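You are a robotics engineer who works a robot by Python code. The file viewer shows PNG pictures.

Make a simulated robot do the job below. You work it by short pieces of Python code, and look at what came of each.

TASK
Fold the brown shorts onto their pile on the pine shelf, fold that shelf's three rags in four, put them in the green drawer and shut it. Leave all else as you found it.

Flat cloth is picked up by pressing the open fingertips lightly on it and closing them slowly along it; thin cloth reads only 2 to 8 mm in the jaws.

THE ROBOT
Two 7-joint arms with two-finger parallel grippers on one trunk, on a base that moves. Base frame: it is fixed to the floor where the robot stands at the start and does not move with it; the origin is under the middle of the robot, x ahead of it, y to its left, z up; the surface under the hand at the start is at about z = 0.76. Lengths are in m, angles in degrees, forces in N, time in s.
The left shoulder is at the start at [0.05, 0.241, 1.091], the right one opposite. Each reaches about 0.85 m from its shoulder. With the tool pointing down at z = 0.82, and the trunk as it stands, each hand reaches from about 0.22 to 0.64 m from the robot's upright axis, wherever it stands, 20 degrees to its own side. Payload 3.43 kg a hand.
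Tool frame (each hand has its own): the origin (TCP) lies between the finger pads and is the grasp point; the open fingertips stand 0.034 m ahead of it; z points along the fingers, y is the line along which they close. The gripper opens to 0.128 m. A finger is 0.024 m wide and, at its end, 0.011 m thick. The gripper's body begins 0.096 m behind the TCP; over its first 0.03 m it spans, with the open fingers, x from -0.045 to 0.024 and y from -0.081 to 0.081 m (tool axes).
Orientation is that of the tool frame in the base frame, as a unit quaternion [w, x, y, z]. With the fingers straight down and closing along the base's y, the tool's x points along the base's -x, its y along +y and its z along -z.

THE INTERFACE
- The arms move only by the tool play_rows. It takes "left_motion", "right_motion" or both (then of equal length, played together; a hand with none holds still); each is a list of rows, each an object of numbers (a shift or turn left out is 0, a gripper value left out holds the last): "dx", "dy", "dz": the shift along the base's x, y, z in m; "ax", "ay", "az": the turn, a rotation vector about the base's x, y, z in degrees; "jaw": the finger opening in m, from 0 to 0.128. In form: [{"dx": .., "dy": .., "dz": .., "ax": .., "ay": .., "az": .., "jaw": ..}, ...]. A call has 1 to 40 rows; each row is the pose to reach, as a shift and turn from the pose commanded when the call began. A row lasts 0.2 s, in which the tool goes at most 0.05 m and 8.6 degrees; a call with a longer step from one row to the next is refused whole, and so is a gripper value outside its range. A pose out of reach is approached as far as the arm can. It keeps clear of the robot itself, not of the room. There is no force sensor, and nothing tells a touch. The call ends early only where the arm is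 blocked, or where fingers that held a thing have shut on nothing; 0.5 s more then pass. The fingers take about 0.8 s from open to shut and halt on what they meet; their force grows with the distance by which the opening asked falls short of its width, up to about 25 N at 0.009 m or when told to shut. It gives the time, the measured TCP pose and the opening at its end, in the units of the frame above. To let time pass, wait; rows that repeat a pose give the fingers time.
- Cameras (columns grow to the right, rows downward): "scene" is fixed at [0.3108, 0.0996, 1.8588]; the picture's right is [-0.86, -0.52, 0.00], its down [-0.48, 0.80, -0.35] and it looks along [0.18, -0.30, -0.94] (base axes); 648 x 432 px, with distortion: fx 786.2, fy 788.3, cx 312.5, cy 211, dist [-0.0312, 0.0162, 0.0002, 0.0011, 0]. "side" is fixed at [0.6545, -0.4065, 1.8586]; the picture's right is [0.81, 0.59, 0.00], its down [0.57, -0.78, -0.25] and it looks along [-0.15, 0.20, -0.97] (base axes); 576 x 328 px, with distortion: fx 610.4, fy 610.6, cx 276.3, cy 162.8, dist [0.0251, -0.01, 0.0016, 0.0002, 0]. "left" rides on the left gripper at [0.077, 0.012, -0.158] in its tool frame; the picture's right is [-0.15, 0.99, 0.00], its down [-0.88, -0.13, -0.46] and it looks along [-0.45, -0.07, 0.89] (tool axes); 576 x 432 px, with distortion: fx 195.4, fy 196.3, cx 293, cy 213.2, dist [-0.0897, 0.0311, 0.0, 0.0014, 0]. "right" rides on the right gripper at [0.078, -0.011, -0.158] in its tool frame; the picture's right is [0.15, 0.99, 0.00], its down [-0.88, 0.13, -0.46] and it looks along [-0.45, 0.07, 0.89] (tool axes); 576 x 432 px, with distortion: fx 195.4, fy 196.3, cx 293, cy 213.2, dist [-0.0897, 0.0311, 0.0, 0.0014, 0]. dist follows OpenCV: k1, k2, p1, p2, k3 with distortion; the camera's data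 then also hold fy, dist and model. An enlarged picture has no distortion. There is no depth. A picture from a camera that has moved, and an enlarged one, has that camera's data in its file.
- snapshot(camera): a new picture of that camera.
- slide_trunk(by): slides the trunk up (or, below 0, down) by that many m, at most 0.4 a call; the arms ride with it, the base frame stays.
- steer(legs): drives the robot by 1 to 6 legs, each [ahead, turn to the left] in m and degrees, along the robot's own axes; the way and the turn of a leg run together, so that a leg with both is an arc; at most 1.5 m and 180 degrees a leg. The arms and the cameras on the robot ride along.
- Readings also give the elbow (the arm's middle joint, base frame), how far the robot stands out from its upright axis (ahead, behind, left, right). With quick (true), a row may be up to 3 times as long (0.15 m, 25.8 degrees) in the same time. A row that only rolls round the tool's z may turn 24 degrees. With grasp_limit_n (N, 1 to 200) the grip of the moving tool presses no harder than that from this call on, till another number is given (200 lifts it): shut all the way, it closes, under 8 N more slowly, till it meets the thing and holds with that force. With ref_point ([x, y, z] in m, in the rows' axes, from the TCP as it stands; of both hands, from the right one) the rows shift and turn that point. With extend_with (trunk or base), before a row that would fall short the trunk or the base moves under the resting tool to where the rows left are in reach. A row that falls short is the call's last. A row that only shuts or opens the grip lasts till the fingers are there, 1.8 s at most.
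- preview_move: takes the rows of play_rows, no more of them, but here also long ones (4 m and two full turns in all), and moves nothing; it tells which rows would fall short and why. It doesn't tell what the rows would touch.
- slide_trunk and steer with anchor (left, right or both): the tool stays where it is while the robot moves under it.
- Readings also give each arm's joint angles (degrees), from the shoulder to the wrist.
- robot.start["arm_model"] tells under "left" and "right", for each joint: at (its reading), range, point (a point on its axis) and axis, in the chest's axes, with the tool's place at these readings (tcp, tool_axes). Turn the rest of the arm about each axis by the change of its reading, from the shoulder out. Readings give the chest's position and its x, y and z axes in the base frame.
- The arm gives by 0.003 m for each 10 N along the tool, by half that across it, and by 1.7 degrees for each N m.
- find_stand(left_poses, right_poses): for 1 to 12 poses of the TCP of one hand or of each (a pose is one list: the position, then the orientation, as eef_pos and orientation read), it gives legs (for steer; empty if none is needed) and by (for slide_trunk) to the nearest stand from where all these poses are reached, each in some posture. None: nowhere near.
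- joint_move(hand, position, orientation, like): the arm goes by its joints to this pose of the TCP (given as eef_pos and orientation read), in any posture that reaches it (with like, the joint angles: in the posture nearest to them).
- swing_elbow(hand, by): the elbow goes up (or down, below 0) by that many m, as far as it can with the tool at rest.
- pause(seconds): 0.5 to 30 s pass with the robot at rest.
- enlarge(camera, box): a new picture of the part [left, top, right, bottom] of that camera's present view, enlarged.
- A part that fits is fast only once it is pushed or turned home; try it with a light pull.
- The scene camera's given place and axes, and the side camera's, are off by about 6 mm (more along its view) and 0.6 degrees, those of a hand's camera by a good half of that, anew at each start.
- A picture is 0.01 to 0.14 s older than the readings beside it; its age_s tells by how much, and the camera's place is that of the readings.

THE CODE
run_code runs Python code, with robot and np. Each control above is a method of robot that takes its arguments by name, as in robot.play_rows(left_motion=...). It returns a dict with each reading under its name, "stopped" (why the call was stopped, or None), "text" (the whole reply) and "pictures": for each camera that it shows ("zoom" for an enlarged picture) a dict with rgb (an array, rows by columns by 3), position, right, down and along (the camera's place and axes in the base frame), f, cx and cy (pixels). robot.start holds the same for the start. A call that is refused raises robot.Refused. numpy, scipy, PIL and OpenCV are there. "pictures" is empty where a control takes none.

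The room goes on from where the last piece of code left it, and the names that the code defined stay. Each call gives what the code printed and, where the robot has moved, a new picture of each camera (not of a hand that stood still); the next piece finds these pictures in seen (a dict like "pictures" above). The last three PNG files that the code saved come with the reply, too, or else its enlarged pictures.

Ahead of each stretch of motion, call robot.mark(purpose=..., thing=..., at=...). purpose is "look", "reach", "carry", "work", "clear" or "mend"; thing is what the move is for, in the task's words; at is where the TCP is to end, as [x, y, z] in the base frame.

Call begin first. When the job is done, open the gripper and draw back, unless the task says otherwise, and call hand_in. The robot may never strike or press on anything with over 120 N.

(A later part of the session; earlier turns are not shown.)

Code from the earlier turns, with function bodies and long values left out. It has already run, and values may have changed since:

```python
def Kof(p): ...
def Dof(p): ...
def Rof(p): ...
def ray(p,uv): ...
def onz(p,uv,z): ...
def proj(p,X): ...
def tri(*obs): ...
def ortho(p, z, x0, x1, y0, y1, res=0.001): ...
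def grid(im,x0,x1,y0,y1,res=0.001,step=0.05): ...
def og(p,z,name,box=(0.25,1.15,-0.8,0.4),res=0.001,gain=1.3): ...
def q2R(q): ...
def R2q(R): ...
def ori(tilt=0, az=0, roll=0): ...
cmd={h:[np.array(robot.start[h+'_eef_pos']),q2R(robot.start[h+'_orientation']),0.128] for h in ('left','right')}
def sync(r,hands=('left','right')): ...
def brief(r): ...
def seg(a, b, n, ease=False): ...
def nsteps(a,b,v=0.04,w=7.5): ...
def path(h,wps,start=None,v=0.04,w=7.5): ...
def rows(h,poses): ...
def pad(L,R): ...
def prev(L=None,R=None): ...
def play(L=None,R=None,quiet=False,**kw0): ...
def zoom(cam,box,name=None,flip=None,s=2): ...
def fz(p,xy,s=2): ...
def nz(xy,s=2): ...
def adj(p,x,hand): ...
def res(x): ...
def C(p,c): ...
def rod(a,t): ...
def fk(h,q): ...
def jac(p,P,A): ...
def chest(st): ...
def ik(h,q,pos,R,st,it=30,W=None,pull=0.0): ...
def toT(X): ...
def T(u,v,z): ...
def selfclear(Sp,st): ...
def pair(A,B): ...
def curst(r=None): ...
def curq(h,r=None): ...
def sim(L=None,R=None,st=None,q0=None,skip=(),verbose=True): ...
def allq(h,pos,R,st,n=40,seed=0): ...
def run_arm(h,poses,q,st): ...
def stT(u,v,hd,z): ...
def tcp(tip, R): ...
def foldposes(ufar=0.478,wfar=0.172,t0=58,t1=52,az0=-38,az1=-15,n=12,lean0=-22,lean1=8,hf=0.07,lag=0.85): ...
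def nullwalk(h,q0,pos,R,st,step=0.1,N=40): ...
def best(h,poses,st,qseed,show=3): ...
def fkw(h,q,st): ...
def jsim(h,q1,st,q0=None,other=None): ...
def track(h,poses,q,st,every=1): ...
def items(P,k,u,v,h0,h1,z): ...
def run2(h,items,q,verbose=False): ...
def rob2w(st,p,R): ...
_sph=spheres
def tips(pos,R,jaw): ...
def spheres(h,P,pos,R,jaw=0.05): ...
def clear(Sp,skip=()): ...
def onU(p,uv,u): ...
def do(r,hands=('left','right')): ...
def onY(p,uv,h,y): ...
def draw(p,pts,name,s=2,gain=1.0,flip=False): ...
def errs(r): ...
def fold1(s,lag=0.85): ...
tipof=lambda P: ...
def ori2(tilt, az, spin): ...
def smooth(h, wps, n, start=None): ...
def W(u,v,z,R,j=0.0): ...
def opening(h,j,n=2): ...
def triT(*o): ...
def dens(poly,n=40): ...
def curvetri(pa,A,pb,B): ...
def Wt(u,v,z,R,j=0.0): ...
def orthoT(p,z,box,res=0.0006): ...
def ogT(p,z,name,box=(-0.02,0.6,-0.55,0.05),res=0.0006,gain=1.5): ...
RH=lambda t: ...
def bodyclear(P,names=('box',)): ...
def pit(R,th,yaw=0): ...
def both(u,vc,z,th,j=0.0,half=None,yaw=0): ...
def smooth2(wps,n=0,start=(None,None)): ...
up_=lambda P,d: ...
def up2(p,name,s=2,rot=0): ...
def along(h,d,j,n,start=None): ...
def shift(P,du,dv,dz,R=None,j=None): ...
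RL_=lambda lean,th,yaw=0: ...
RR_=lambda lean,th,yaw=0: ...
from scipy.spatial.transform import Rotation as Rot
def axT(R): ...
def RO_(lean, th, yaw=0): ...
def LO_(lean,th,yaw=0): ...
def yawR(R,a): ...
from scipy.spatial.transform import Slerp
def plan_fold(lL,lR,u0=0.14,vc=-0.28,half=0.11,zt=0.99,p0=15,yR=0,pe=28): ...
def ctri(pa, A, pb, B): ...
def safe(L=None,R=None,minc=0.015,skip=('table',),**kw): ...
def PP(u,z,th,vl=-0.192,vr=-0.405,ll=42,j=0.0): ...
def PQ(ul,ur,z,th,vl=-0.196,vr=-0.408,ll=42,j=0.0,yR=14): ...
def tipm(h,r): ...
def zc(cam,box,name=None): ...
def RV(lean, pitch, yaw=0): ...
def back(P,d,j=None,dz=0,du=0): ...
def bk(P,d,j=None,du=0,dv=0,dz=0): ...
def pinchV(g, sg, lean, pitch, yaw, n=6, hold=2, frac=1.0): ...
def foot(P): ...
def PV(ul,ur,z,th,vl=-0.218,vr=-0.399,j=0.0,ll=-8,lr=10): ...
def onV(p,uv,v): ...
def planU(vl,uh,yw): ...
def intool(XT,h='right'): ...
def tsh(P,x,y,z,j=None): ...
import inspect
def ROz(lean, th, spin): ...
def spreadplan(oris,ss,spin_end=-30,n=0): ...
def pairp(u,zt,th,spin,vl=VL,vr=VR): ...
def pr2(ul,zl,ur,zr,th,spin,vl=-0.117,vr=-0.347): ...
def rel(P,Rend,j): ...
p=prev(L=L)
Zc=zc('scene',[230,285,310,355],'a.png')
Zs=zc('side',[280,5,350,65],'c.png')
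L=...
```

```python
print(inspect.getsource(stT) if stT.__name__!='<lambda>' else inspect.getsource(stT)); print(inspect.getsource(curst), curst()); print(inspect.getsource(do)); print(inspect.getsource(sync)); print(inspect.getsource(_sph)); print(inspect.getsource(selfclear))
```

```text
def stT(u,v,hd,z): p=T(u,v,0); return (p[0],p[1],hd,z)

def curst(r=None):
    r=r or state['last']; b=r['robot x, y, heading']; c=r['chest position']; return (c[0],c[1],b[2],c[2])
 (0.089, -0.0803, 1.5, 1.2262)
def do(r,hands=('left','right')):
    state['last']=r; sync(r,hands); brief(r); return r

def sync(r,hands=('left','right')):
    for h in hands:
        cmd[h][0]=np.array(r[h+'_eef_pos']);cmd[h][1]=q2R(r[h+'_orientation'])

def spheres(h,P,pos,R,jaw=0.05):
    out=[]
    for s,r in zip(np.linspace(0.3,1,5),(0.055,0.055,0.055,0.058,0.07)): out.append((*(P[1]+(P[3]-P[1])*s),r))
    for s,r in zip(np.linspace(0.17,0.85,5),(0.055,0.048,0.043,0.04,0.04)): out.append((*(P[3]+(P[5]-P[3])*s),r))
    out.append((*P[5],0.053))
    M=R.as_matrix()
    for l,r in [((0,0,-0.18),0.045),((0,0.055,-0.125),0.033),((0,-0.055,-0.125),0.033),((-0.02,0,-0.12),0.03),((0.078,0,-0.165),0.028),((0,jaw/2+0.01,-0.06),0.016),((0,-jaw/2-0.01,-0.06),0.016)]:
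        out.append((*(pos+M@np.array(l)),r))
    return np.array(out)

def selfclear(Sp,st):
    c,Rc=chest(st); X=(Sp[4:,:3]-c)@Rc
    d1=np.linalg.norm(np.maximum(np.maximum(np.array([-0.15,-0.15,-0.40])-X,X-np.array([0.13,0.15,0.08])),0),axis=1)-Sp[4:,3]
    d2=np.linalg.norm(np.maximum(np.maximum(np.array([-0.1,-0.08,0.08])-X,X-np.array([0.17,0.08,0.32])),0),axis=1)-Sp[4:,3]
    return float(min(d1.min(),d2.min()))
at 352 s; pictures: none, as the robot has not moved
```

```python
def spheres(h,P,pos,R,jaw=0.05):
    M=R.as_matrix()
    return np.vstack([_sph(h,P,pos,R,jaw),[(*(pos+M@np.array([-0.052,0,-0.16])),0.028)],tips(pos,R,jaw)])
st0=curst()
def back(d): return (st0[0]-d*np.cos(np.radians(st0[2])),st0[1]-d*np.sin(np.radians(st0[2])),st0[2],st0[3])
for d in (0.10,0.13):
    st=back(d); dv=np.array([st[0]-st0[0],st[1]-st0[1],0])
    r0=(cmd['right'][0]+dv,cmd['right'][1],0.03); l0=(cmd['left'][0]+dv,cmd['left'][1],0)
    print('--- back',d, toT(np.array([st[0],st[1],0])).round(3))
    VLt,yaw=-0.12,-15
    LP=W(0.10,VLt,1.075,LO_(0,8,yaw),0)
    RP=W(0.10+0.14*np.sin(np.radians(yaw)),VLt-0.14,0.965,RR_(92,0,yaw),0.04)
    R=smooth('right',[W(0.18,-0.55,1.21,RR_(-12,18,0),0.035),W(0.16,-0.40,1.13,RR_(15,12,0),0.04),W(0.11,VLt-0.18,1.03,RR_(55,5,yaw/2),0.04),RP],0,r0)
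    L=smooth('left',[LP],len(R)-6,l0)
    sim(L=L,R=R,st=st)
    for le,th in ((-20,22),(-30,30),(-35,35),(-25,40)):
        print(le,th,end=' '); sim(R=seg(r0,W(0.308,-0.72,1.135,RR_(le,th,0),0.02),10),st=st,skip=('purple',))
```

```text
--- back 0.1 [-0.377 -0.193  0.   ]
{'r.lim': (8.557, 2), 'r.wallR': (0.029, 16)} n 21
  q {'left': array([102.,  30., -84.,  99., -85.,  96., 148.]), 'right': array([  22.,   49.,  -49.,   96.,  -24.,   44., -110.])}
-20 22 {'r.shelf': (0.007, 9)} n 10
  q {'left': array([ 97.,  19., -85., 108., -86.,  95.,  91.]), 'right': array([ 105.,   30.,  -91.,   29., -108.,   81.,  -91.])}
-30 30 {'r.shelf': (0.004, 9)} n 10
  q {'left': array([ 97.,  19., -85., 108., -86.,  95.,  91.]), 'right': array([ 104.,   39.,  -95.,   54., -120.,   79.,  -69.])}
-35 35 {'r.shelf': (0.002, 9)} n 10
  q {'left': array([ 97.,  19., -85., 108., -86.,  95.,  91.]), 'right': array([ 103.,   41.,  -97.,   62., -127.,   79.,  -59.])}
-25 40 {'r.shelf': (0.001, 9)} n 10
  q {'left': array([ 97.,  19., -85., 108., -86.,  95.,  91.]), 'right': array([ 103.,   50.,  -93.,   69., -122.,   71.,  -61.])}
--- back 0.13 [-0.406 -0.192  0.   ]
{'r.wallR': (0.046, 16)} n 21
  q {'left': array([101.,  27., -84.,  92., -86.,  96., 143.]), 'right': array([  25.,   45.,  -47.,   90.,  -28.,   48., -106.])}
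-20 22 {'r.err': (-0.018, 9), 'r.shelf': (0.007, 9)} n 10
  q {'left': array([ 97.,  19., -85., 108., -86.,  95.,  91.]), 'right': array([ 104.,   22.,  -92.,   13., -106.,   78.,  -98.])}
-30 30 {'r.shelf': (0.004, 9)} n 10
  q {'left': array([ 97.,  19., -85., 108., -86.,  95.,  91.]), 'right': array([ 103.,   31.,  -95.,   38., -118.,   75.,  -76.])}
-35 35 {'r.shelf': (0.002, 9)} n 10
  q {'left': array([ 97.,  19., -85., 108., -86.,  95.,  91.]), 'right': array([ 102.,   34.,  -97.,   49., -125.,   75.,  -63.])}
-25 40 {'r.shelf': (0.001, 9)} n 10
  q {'left': array([ 97.,  19., -85., 108., -86.,  95.,  91.]), 'right': array([ 102.,   43.,  -92.,   57., -121.,   68.,  -65.])}
at 352 s; pictures: none, as the robot has not moved
```

```python
robot.mark(purpose='mend',thing='white rag',at=list(W(0.10,-0.12,1.075,LO_(0,8,-15),0)[0]))
r=do(robot.steer(legs=[[-0.13,0]]))
print(toT(np.array([*r['robot x, y, heading'][:2],0])))
VLt,yaw=-0.12,-15
LP=W(0.10,VLt,1.075,LO_(0,8,yaw),0)
RP=W(0.10+0.14*np.sin(np.radians(yaw)),VLt-0.14,0.965,RR_(92,0,yaw),0.045)
R=smooth('right',[W(0.18,-0.55,1.21,RR_(-12,18,0),0.035),W(0.16,-0.40,1.13,RR_(15,12,0),0.04),W(0.11,VLt-0.18,1.03,RR_(55,5,yaw/2),0.045),RP],0)
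L=smooth('left',[LP],len(R)-8)
safe(L=L,R=R,minc=0.03); p=prev(L=L,R=R); assert 'every row is in reach' in p['text']
r=play(L=L,R=R); print(toT(np.array(r['right_elbow'])))
```

```text
t 353.3 stopped None base [-0.0385, -0.0839, 1.5] chest [-0.0418, -0.0836, 1.2262] out [0.6, 0.28, 0.38, 0.53]
  left [0.3498, -0.0455, 1.0556] z_t [ 0.09  0.   -1.  ] gap 0.0088 elbow [0.297, 0.252, 1.263] q [96.8, 19.6, -85.3, 107.8, -86.6, 94.6, 91.3]
  right [0.5377, -0.5168, 1.2669] z_t [ 0.37 -0.32 -0.87] gap 0.0301 elbow [0.207, -0.545, 1.329] q [118.8, 50.5, -88.7, 73.3, -106.2, 103.9, -73.3]
[-0.404  -0.1921  0.    ]
{'r.wallR': (0.046, 16)} n 21
  q {'left': array([101.,  27., -84.,  92., -86.,  96., 143.]), 'right': array([  25.,   45.,  -47.,   90.,  -29.,   48., -106.])}
every row is in reach
t 358.1 stopped None base [-0.039, -0.0839, 1.5] chest [-0.0418, -0.0836, 1.226] out [0.55, 0.28, 0.43, 0.52]
  left [0.4541, 0.0266, 1.1087] z_t [ 0.14 -0.03 -0.99] gap 0.0091 elbow [0.278, 0.29, 1.282] q [100.9, 27.3, -83.6, 91.9, -86.3, 96.0, 143.2]
  right [0.4271, -0.1501, 0.9626] z_t [0.18 0.98 0.04] gap 0.0458 elbow [0.129, -0.527, 1.021] q [24.5, 44.3, -46.1, 89.2, -29.0, 48.3, -105.9]
[-0.2702 -0.6466  1.021 ]
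at 358 s; pictures: scene, right, left, side
```

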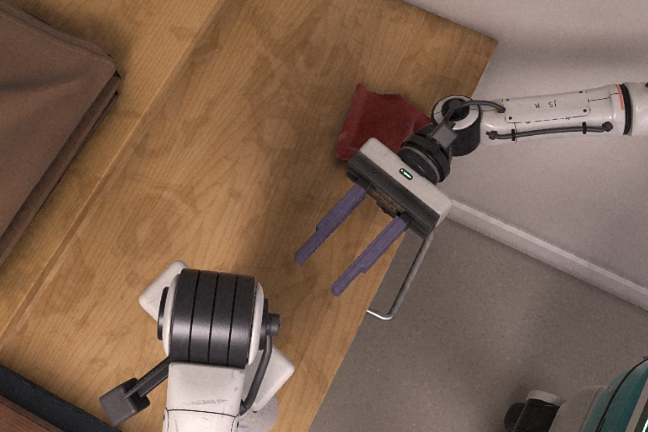

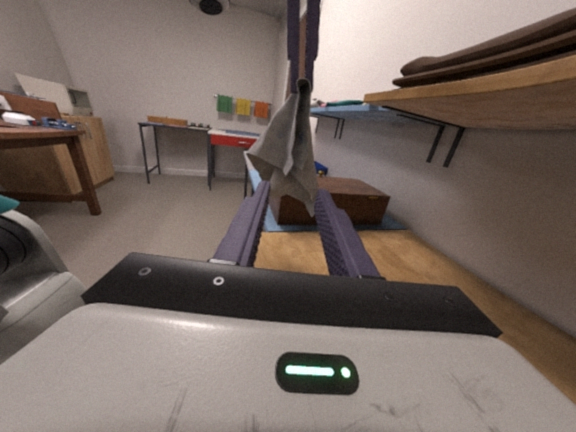

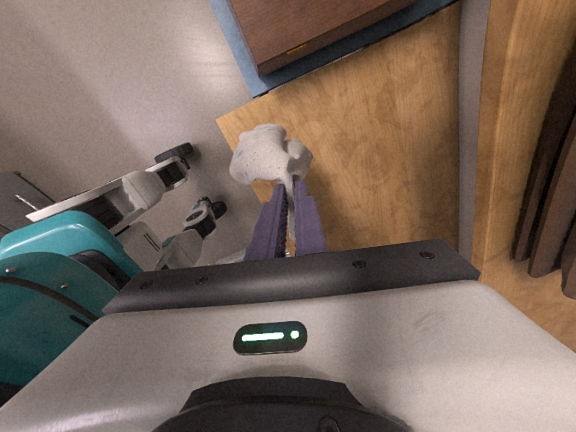

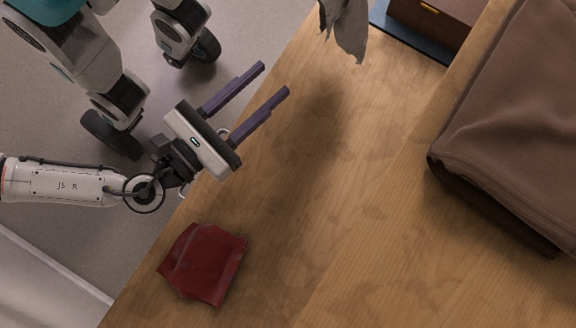

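```python
Zr=zc('right',[225,65,345,225],'a.png')
Zs=zc('side',[295,0,395,75],'b.png')
Zl=zc('left',[255,200,330,275],'c.png')
```

```text
at 360 s; pictures: a.png, b.png, c.png
```

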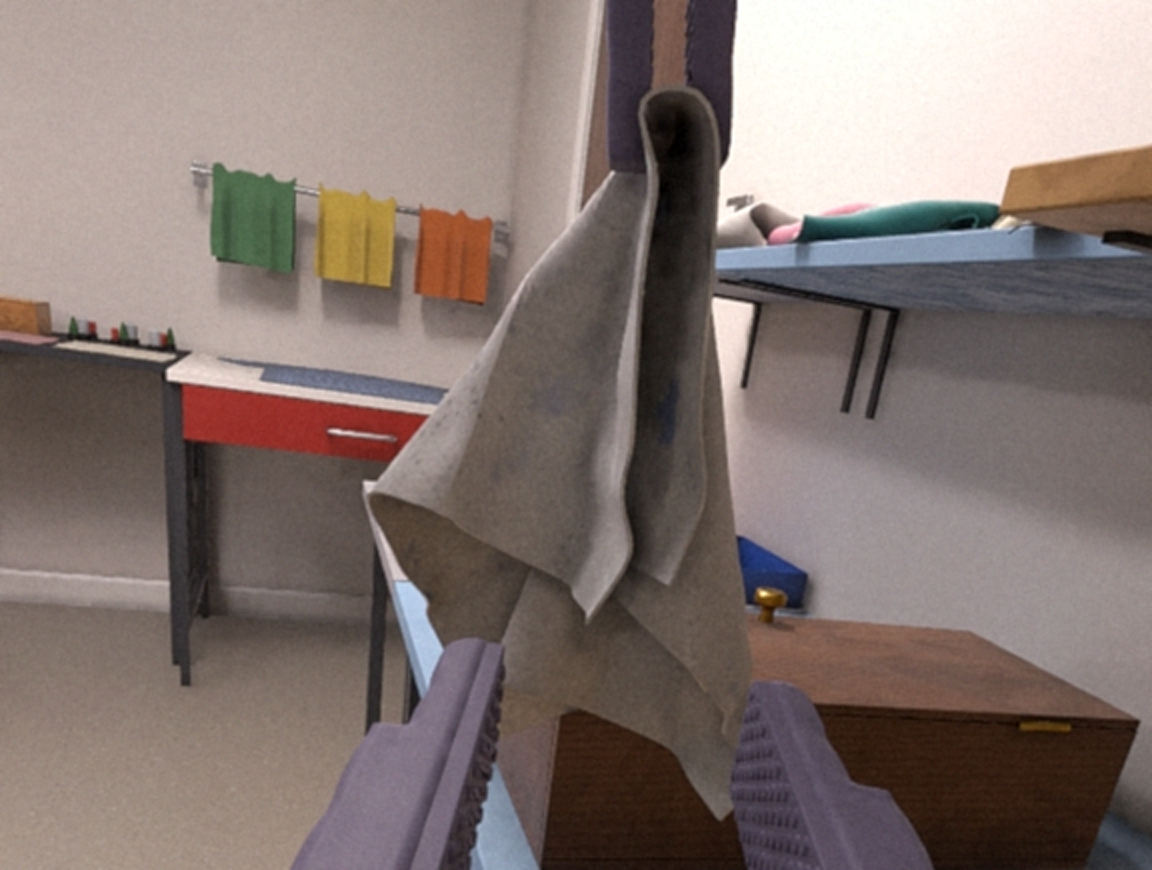

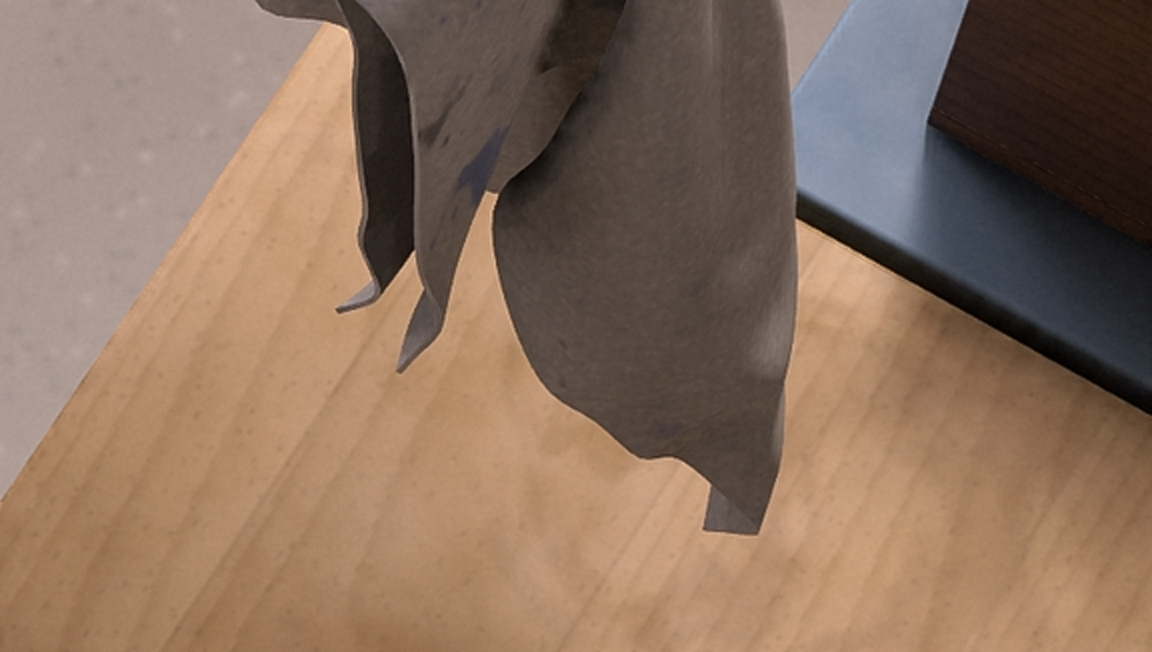

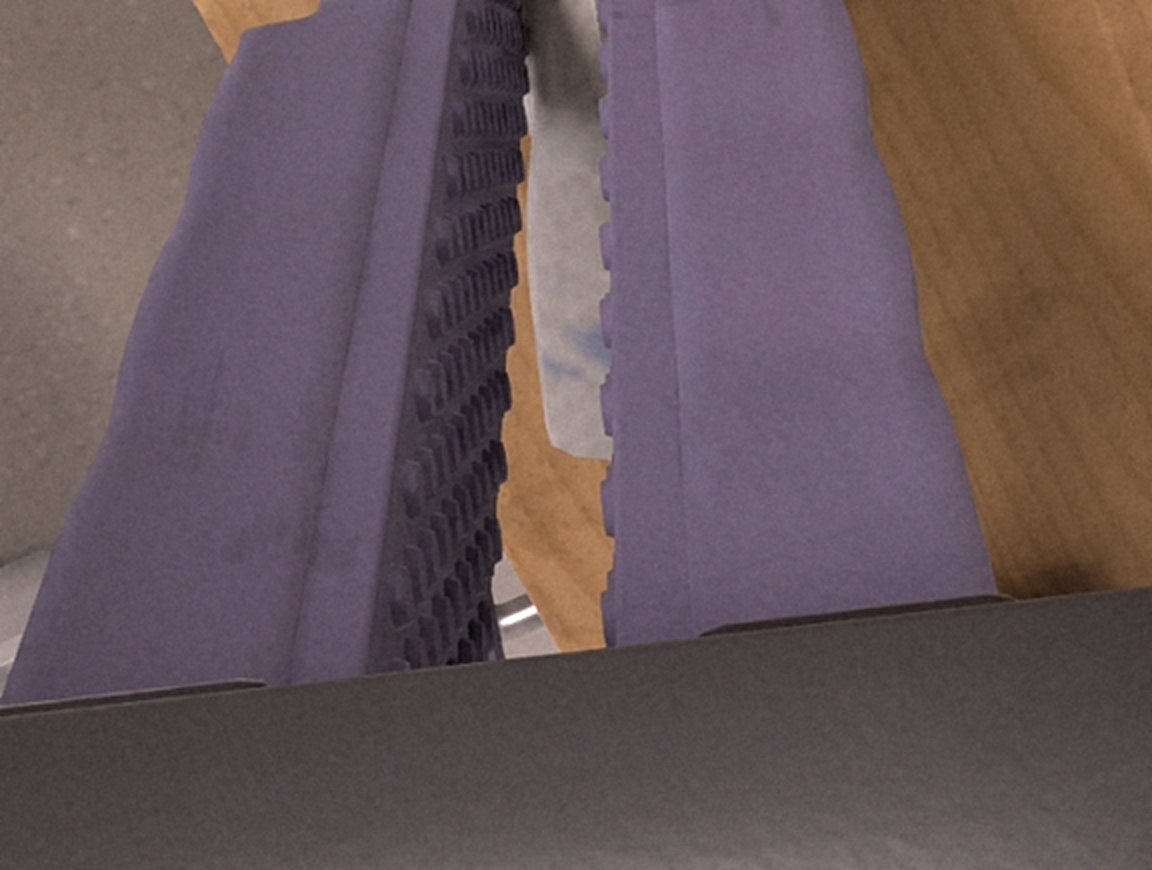

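```python
XA,e=triT((Zr,nz((588,622))),(Zs,nz((337,312)))); print('A',XA,e,intool(XA,'left'))
XB,e=triT((Zr,nz((668,585))),(Zs,nz((401,372)))); print('B',XB,e,intool(XB,'left'))
print('A edge'); ctri(Zr,[(630,555),(627,470),(640,330),(648,220)],Zs,[(337,312),(378,292),(362,235),(357,120),(352,25)])
print('B edge'); ctri(Zr,[(700,520),(700,450),(710,330),(716,220)],Zs,[(401,372),(425,290),(415,240),(410,100),(385,30)])
print('B side'); ctri(Zr,[(645,575),(632,566)],Zs,[(401,372),(440,335),(455,270),(485,192)])
```

```text
A [ 0.0814 -0.162   0.9593] [0.0004 0.0004] [-0.0454 -0.0231  0.1136]
B [ 0.1004 -0.1727  0.9744] [0.0002 0.0002] [-0.0508 -0.0001  0.1016]
A edge
(630, 555) [ 0.09  -0.164  0.98 ] 0.0006
(627, 470) [ 0.086 -0.166  1.003] 0.0
(640, 330) [ 0.084 -0.168  1.038] 0.0
(648, 220) [ 0.082 -0.169  1.062] 0.0
B edge
(700, 520) [ 0.104 -0.181  0.994] 0.0
(700, 450) [ 0.103 -0.174  1.011] 0.0
(710, 330) [ 0.1   -0.176  1.04 ] 0.0001
(716, 220) [ 0.097 -0.176  1.064] 0.0001
B side
(645, 575) [ 0.1   -0.154  0.973] 0.0
(632, 566) [ 0.097 -0.147  0.973] 0.0
at 360 s; pictures: none, as the robot has not moved
```

```python
Rg=RR_(92,0,-12); 
Rg2=Rg*Rot.from_euler('z',-16,degrees=True); print(axT(Rg2))
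G=W(0.0925,-0.147,0.981,Rg2,0.042)
print('A',Rg2.inv().apply(T(*XA)-tipof(G)).round(4),'B',Rg2.inv().apply(T(*XB)-tipof(G)).round(4))
R=smooth('right',[bk(G,0.05),G],6)
safe(R=R)
```

```text
[[-0.28  0.02  0.96]
 [ 0.94 -0.21  0.28]
 [ 0.21  0.98  0.03]]
A [-0.0181 -0.0133 -0.0177] B [-0.0092  0.011  -0.0237]
{} n 6
  q {'left': array([101.,  27., -84.,  92., -86.,  96., 143.]), 'right': array([  34.,   29.,  -52.,   84.,  -40.,   41., -113.])}
at 360 s; pictures: none, as the robot has not moved
```

```python
G=W(0.092,-0.146,0.980,Rg2,0.044)
R=smooth('right',[bk(G,0.05),G],6)
robot.mark(purpose='mend',thing='white rag',at=list(G[0]))
r=play(R=R)
Zr=zc('right',[225,110,365,240],'a.png')
Zs=zc('side',[295,0,395,75],'b.png')
```

```text
t 362.2 stopped None base [-0.039, -0.0839, 1.5] chest [-0.0417, -0.0836, 1.226] out [0.55, 0.28, 0.43, 0.45]
  left [0.4542, 0.0267, 1.1085] z_t [ 0.14 -0.03 -0.99] gap 0.0091 elbow [0.278, 0.29, 1.282] q [100.8, 27.3, -83.6, 91.9, -86.3, 96.0, 143.1]
  right [0.4483, -0.034, 0.979] z_t [0.13 0.99 0.03] gap 0.043 elbow [0.183, -0.453, 0.999] q [33.4, 28.5, -51.5, 83.9, -41.3, 41.9, -112.1]
at 362 s; pictures: scene, right, side, a.png, b.png
```

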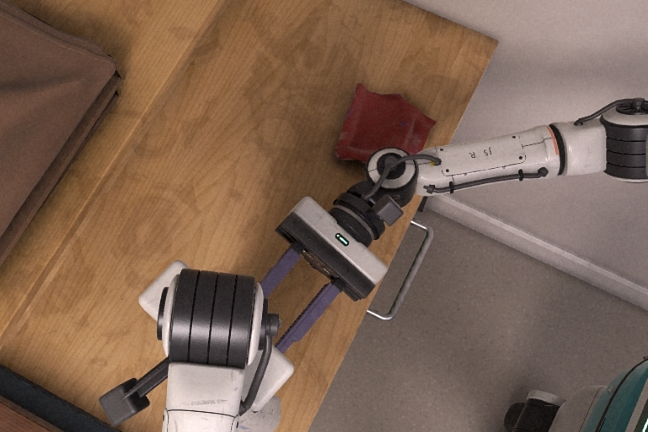

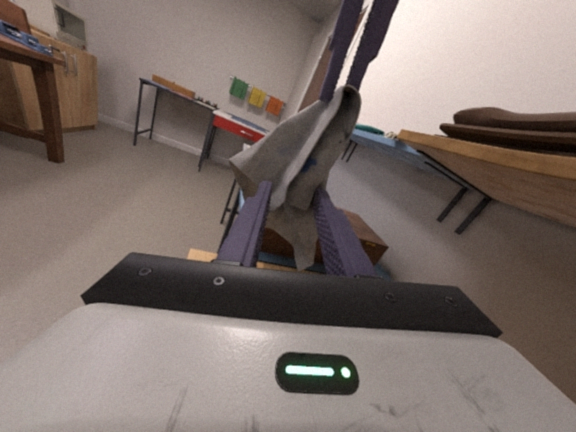

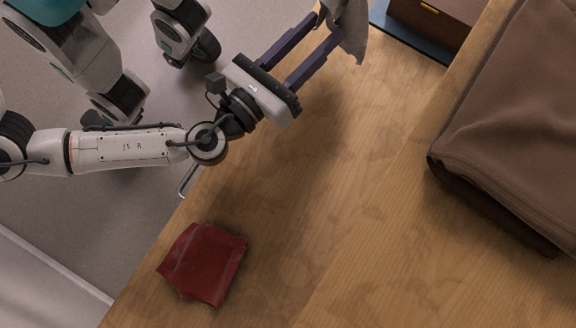

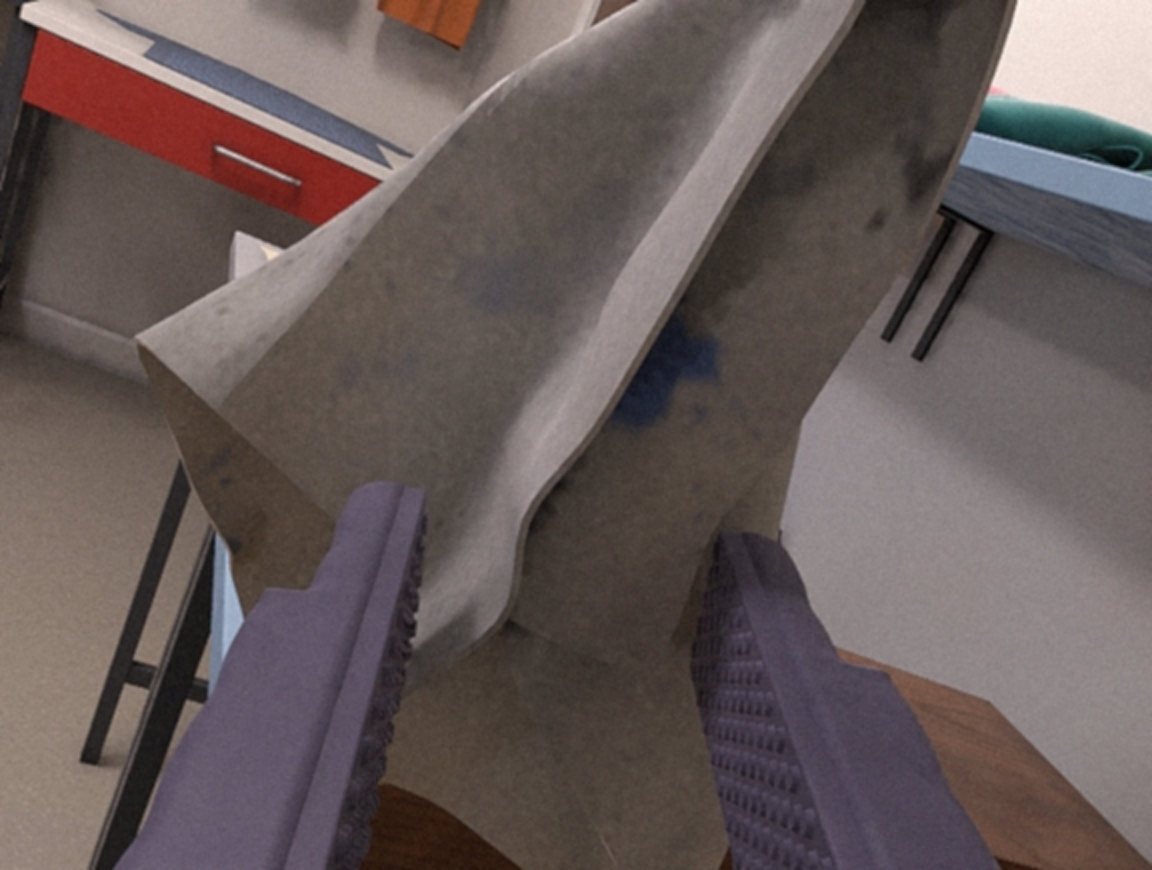

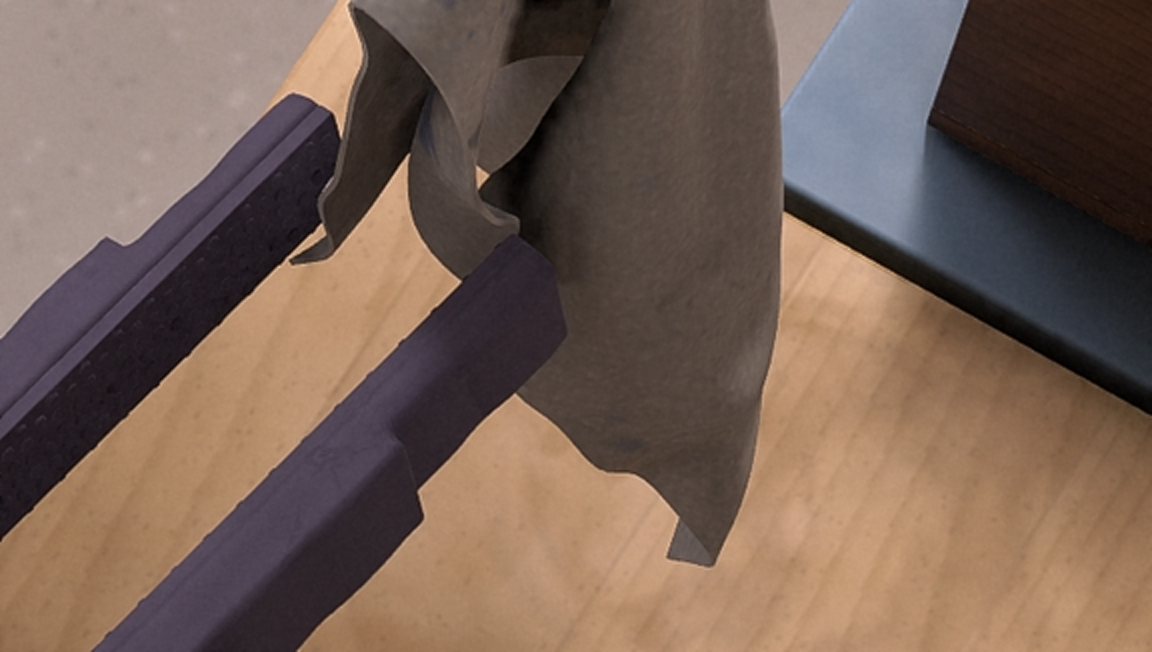

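```python
Rg3=Rg*Rot.from_euler('z',-8,degrees=True)
G=W(0.094,-0.146,0.980,Rg3,0.07)
R=smooth('right',[bk(cmd['right'],0.03,0.046),bk(G,0.055)],4)
robot.mark(purpose='mend',thing='white rag',at=list(R[-1][0]))
r=play(R=R)
Zr=zc('right',[225,95,365,225],'a.png')
Zs=zc('side',[295,0,395,75],'b.png')
```

```text
t 363.4 stopped None base [-0.039, -0.0839, 1.5] chest [-0.0416, -0.0836, 1.2261] out [0.55, 0.28, 0.43, 0.48]
  left [0.4543, 0.0267, 1.1085] z_t [ 0.14 -0.03 -0.99] gap 0.0091 elbow [0.278, 0.29, 1.282] q [100.8, 27.3, -83.6, 91.9, -86.3, 96.0, 143.1]
  right [0.4433, -0.089, 0.9767] z_t [0.13 0.99 0.04] gap 0.0703 elbow [0.165, -0.489, 1.011] q [31.4, 35.9, -49.9, 85.7, -34.9, 46.4, -108.1]
at 364 s; pictures: scene, right, side, a.png, b.png
```

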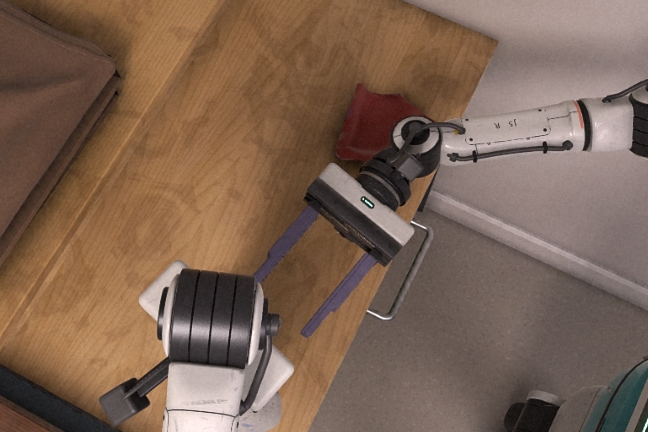

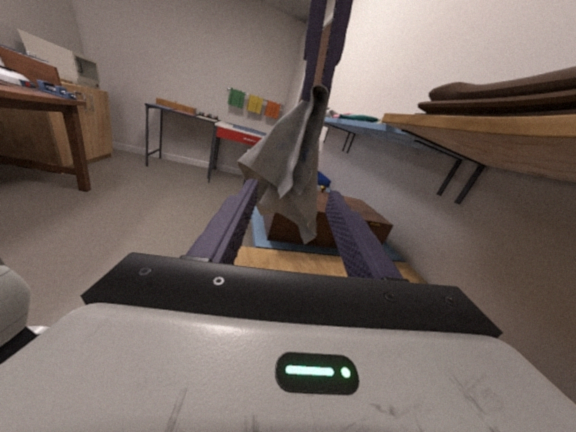

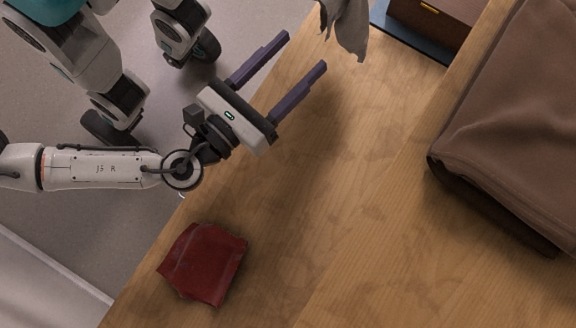

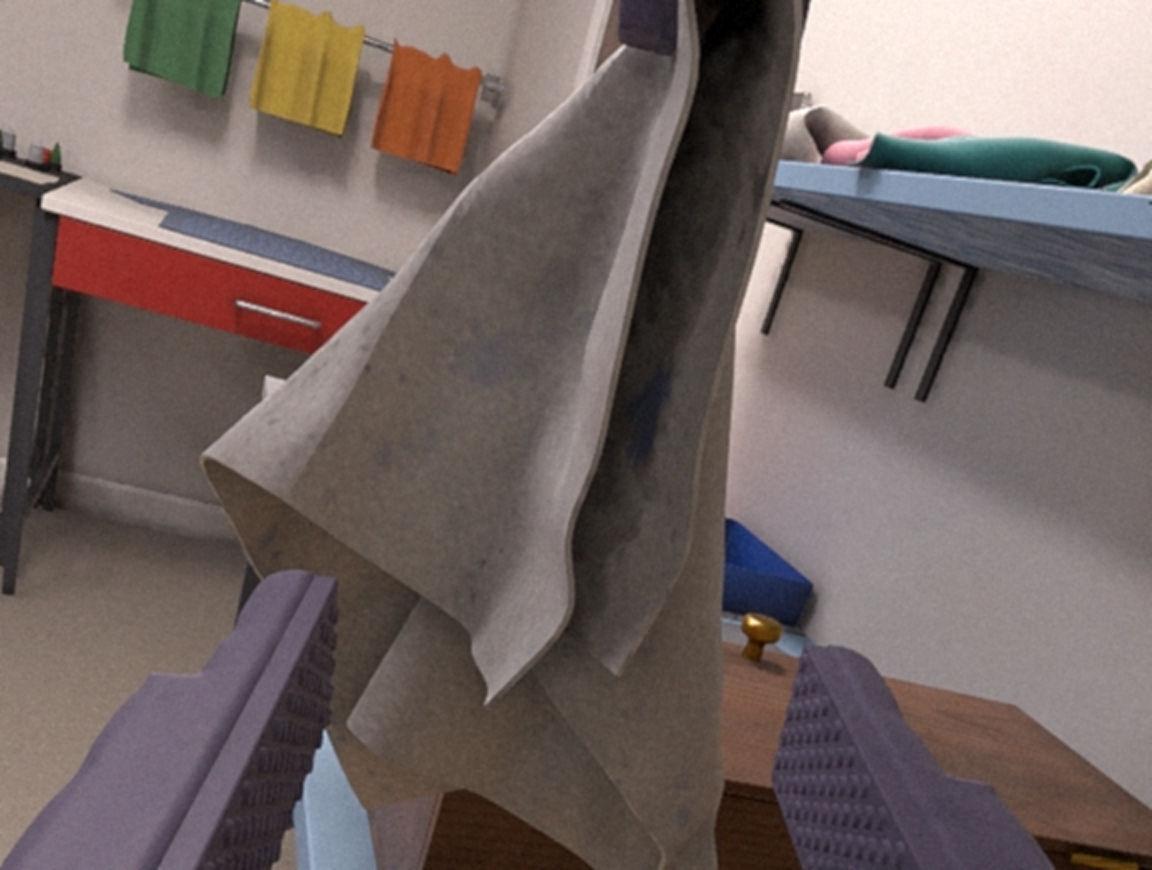

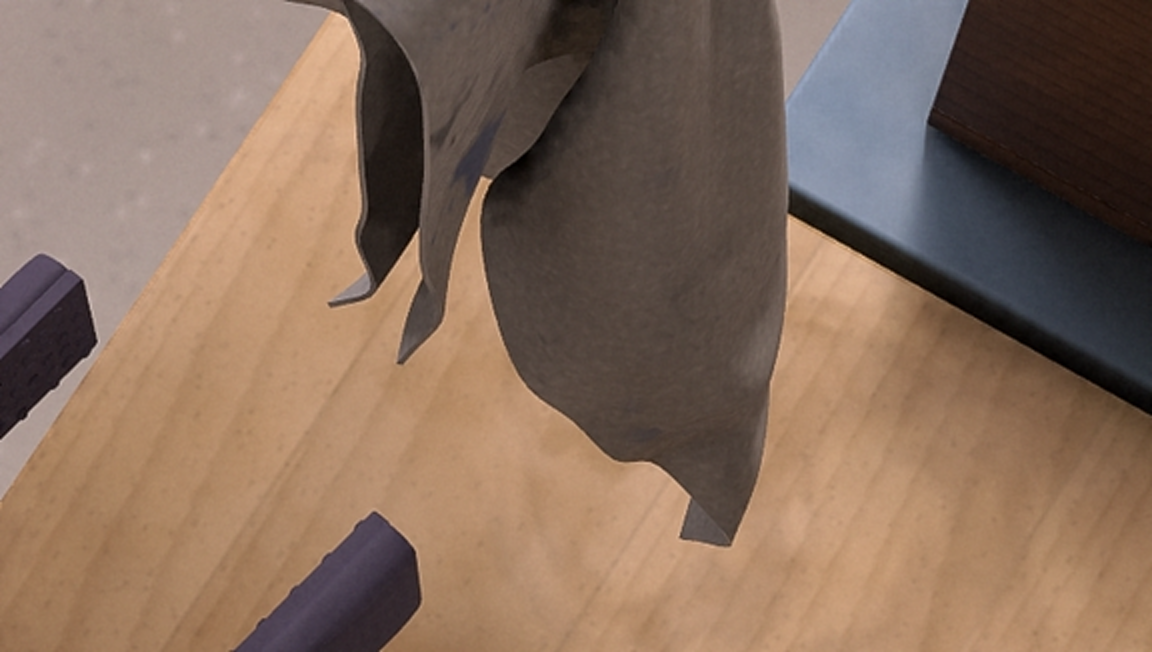

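```python
XA,e=triT((Zr,nz((487,704))),(Zs,nz((329,304)))); XB,e2=triT((Zr,nz((618,676))),(Zs,nz((400,364)))); print(XA,e,XB,e2)
G=W(0.095,-0.146,0.980,Rg3,0.07)
print('A',Rg3.inv().apply(T(*XA)-tipof(G)).round(4),'B',Rg3.inv().apply(T(*XB)-tipof(G)).round(4))
r=play(R=seg(cmd['right'],G,4,True))
Zr=zc('right',[225,110,365,240],'a.png')
Zs=zc('side',[295,0,395,75],'b.png')
```

```text
[ 0.0804 -0.162   0.9593] [0.0015 0.0015] [ 0.1005 -0.1719  0.9736] [0.0016 0.0016]
A [-0.0183 -0.0136 -0.0194] B [-0.007   0.0099 -0.0244]
t 365.4 stopped None base [-0.039, -0.0839, 1.5] chest [-0.0417, -0.0837, 1.2261] out [0.55, 0.28, 0.43, 0.45]
  left [0.4542, 0.0265, 1.1086] z_t [ 0.14 -0.03 -0.99] gap 0.0091 elbow [0.278, 0.29, 1.282] q [100.8, 27.3, -83.6, 91.9, -86.3, 96.0, 143.1]
  right [0.4509, -0.0339, 0.9781] z_t [0.13 0.99 0.04] gap 0.0703 elbow [0.187, -0.454, 1.003] q [34.6, 28.7, -53.2, 82.9, -38.5, 41.7, -106.4]
at 365 s; pictures: scene, right, side, a.png, b.png
```

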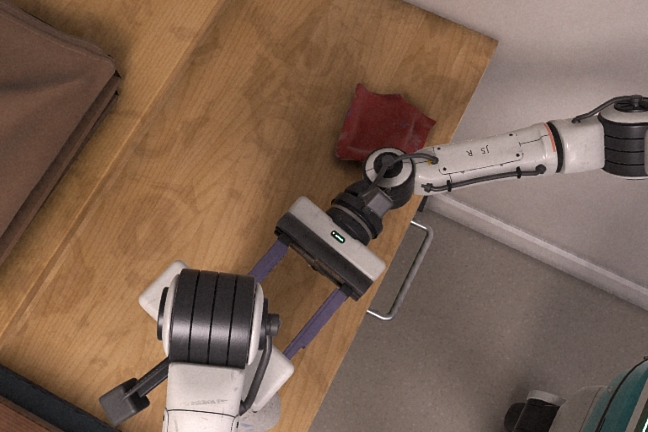

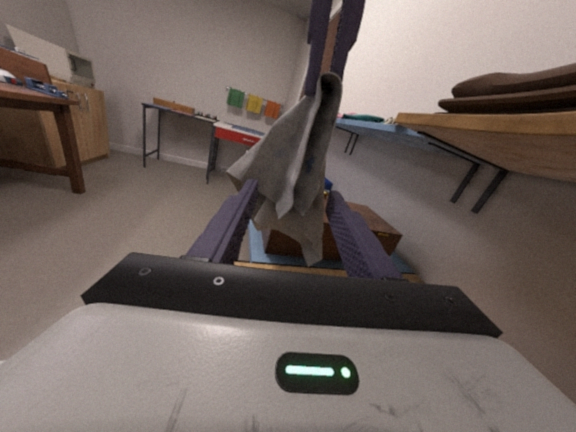

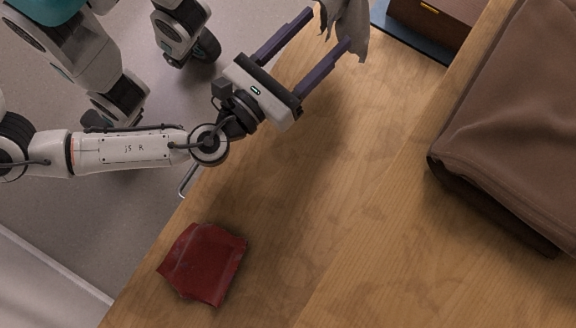

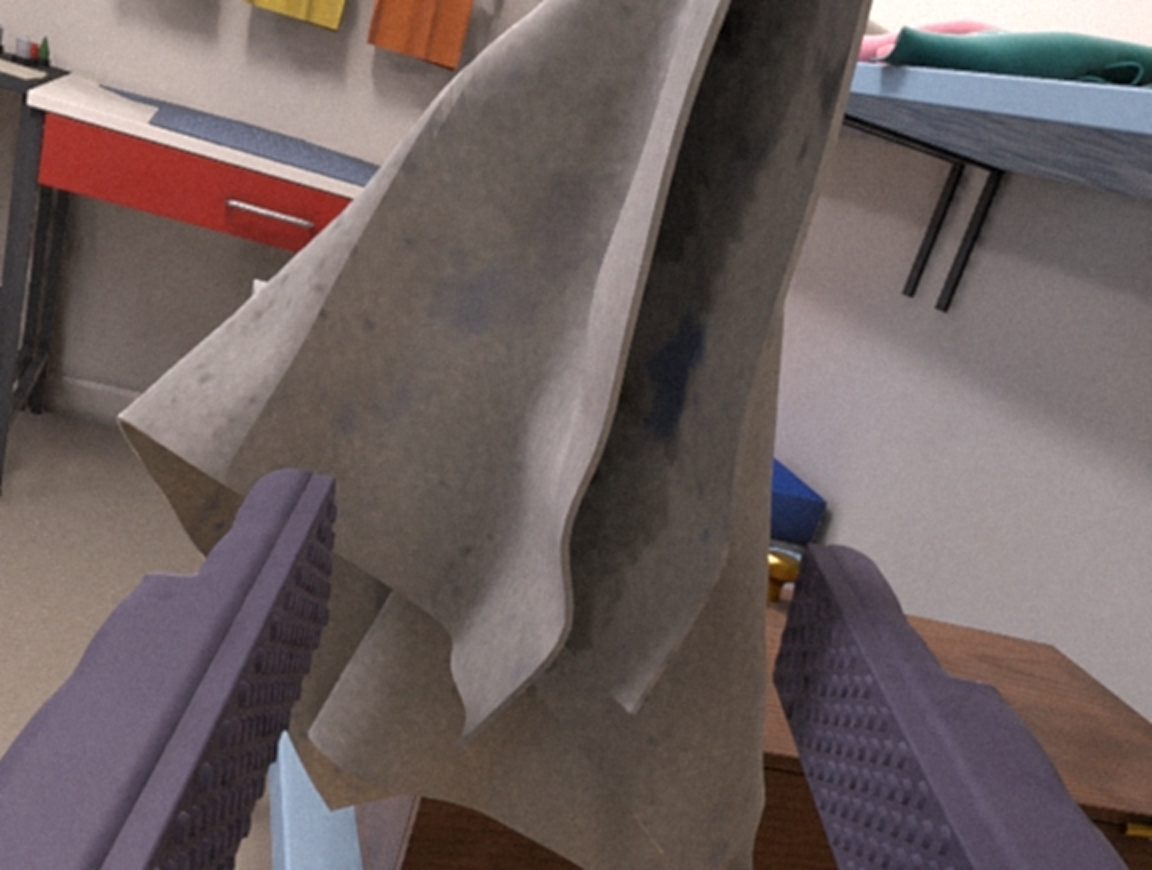

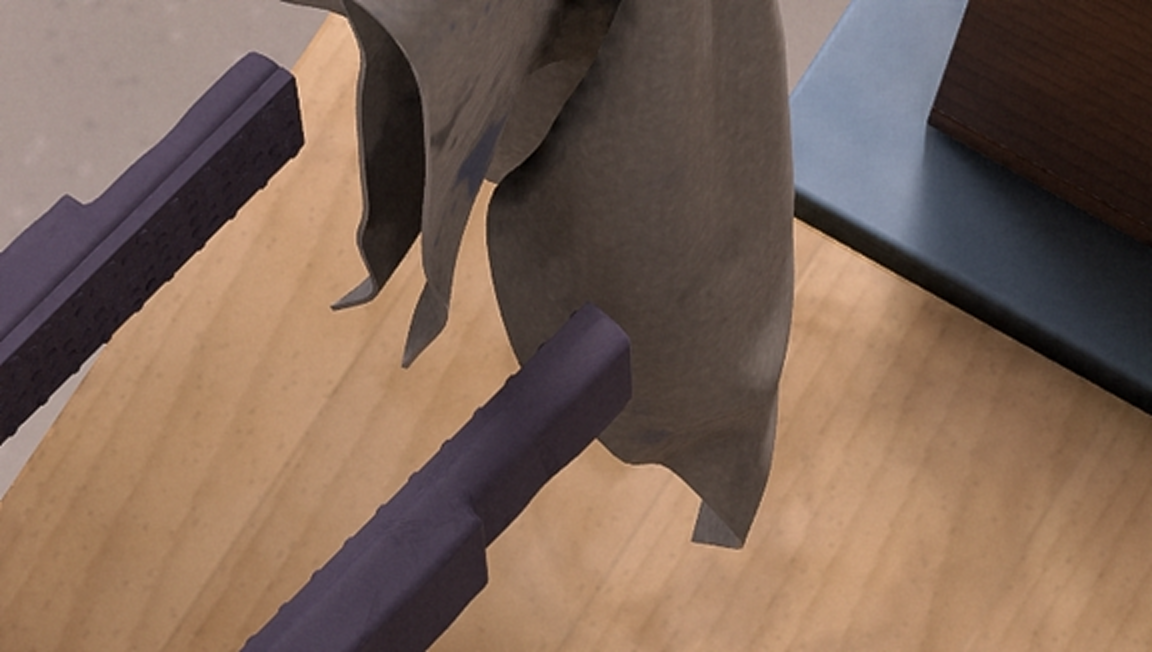

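```python
Rg4=Rg*Rot.from_euler('z',-20,degrees=True)
G1=W(0.0955,-0.143,0.9795,Rg4,0.045); G2=W(0.0955,-0.143,0.9795,Rg4,0.0)
r=play(R=seg(cmd['right'],G1,2)+seg(G1,G2,5)+[G2])
Zr=zc('right',[245,130,345,230],'a.png')
Zs=zc('side',[295,0,395,75],'b.png')
```

```text
t 377.9 stopped None base [-0.039, -0.0839, 1.5] chest [-0.0417, -0.0836, 1.2261] out [0.55, 0.28, 0.43, 0.44]
  left [0.4542, 0.0267, 1.1086] z_t [ 0.14 -0.03 -0.99] gap 0.0091 elbow [0.278, 0.29, 1.282] q [100.8, 27.3, -83.6, 91.9, -86.3, 96.0, 143.1]
  right [0.4517, -0.0308, 0.9783] z_t [0.13 0.99 0.04] gap 0.0028 elbow [0.184, -0.448, 0.997] q [33.5, 27.4, -50.9, 82.7, -42.0, 42.5, -116.3]
at 378 s; pictures: scene, right, side, a.png, b.png
```

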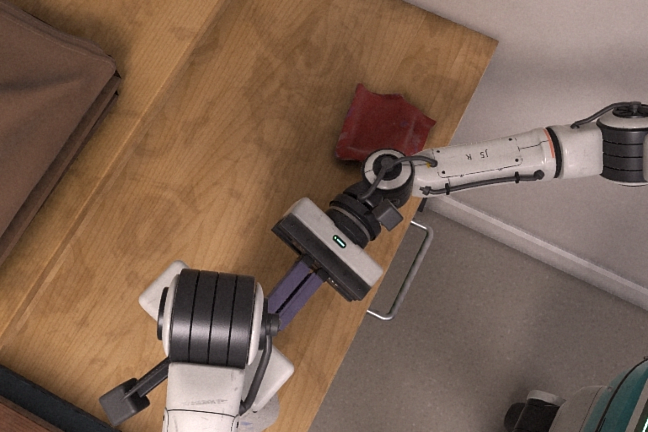

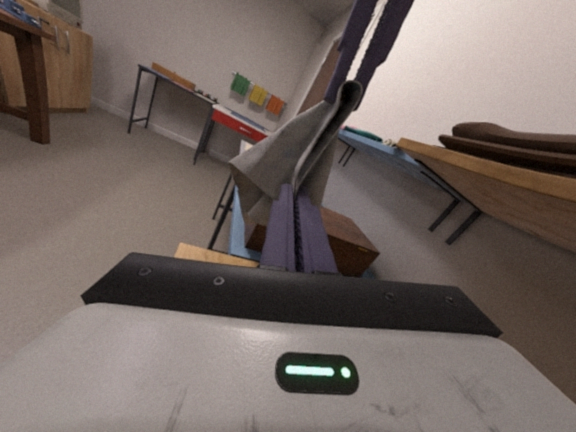

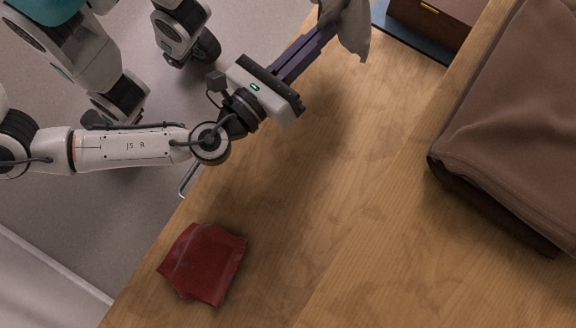

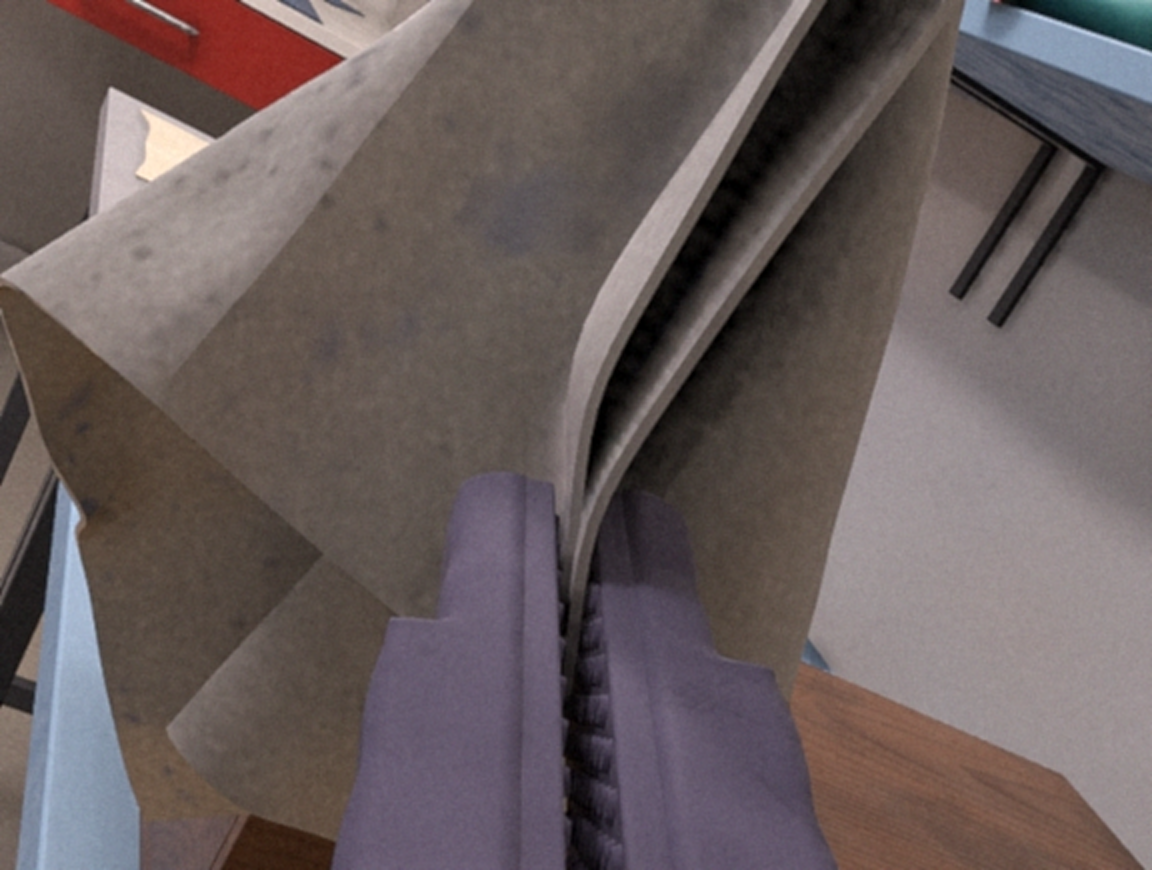

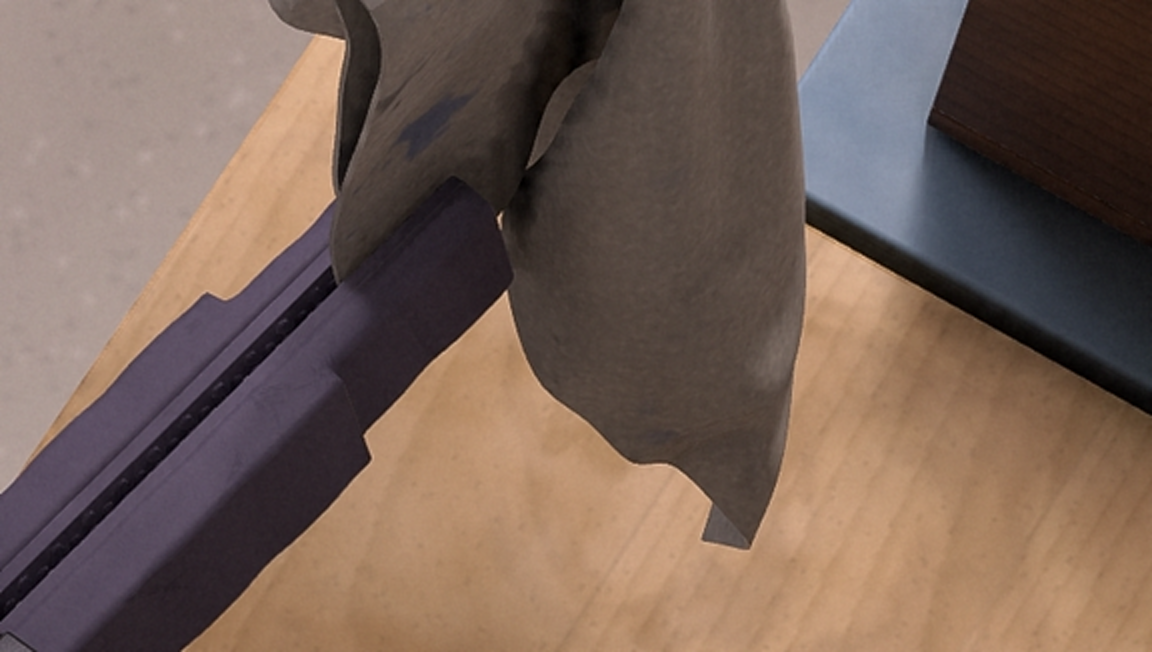

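```python
r0=cmd['right']; l0=cmd['left']
R1=RR_(-12,8,-8); L1=LO_(72,0,-3)
slR=Slerp([0,1],Rot.concatenate([r0[1],R1])); slL=Slerp([0,1],Rot.concatenate([l0[1],L1]))
tr0=toT(tipof(r0)); tl0=toT(tipof(l0)); d0=tl0-tr0; print(d0)
wps=[]
for s in (0.25,0.5,0.75,1):
    a=np.radians(-102*s); d=np.array([d0[0],d0[1]*np.cos(a)-d0[2]*np.sin(a),d0[1]*np.sin(a)+d0[2]*np.cos(a)])*(1-0.05*min(1,2*s))
    tr=tr0+(np.array([0.10,-0.28,1.07])-tr0)*s
    wps.append((W(*(tr+d),slL(s),0),W(*tr,slR(s),0)))
L,R=smooth2(wps,0)
print(toT(tipof(L[-1])))
sim(L=L,R=R); p=prev(L=L,R=R)
```

```text
[0.0045 0.023  0.0955]
[ 0.1043 -0.1958  1.0298]
{} n 13
  q {'left': array([ 57.,  42., -61.,  85., -48.,  58., 106.]), 'right': array([ 115.,    8., -106.,   77.,  -75.,   93.,  -19.])}
every row is in reach
at 378 s; pictures: scene, side
```

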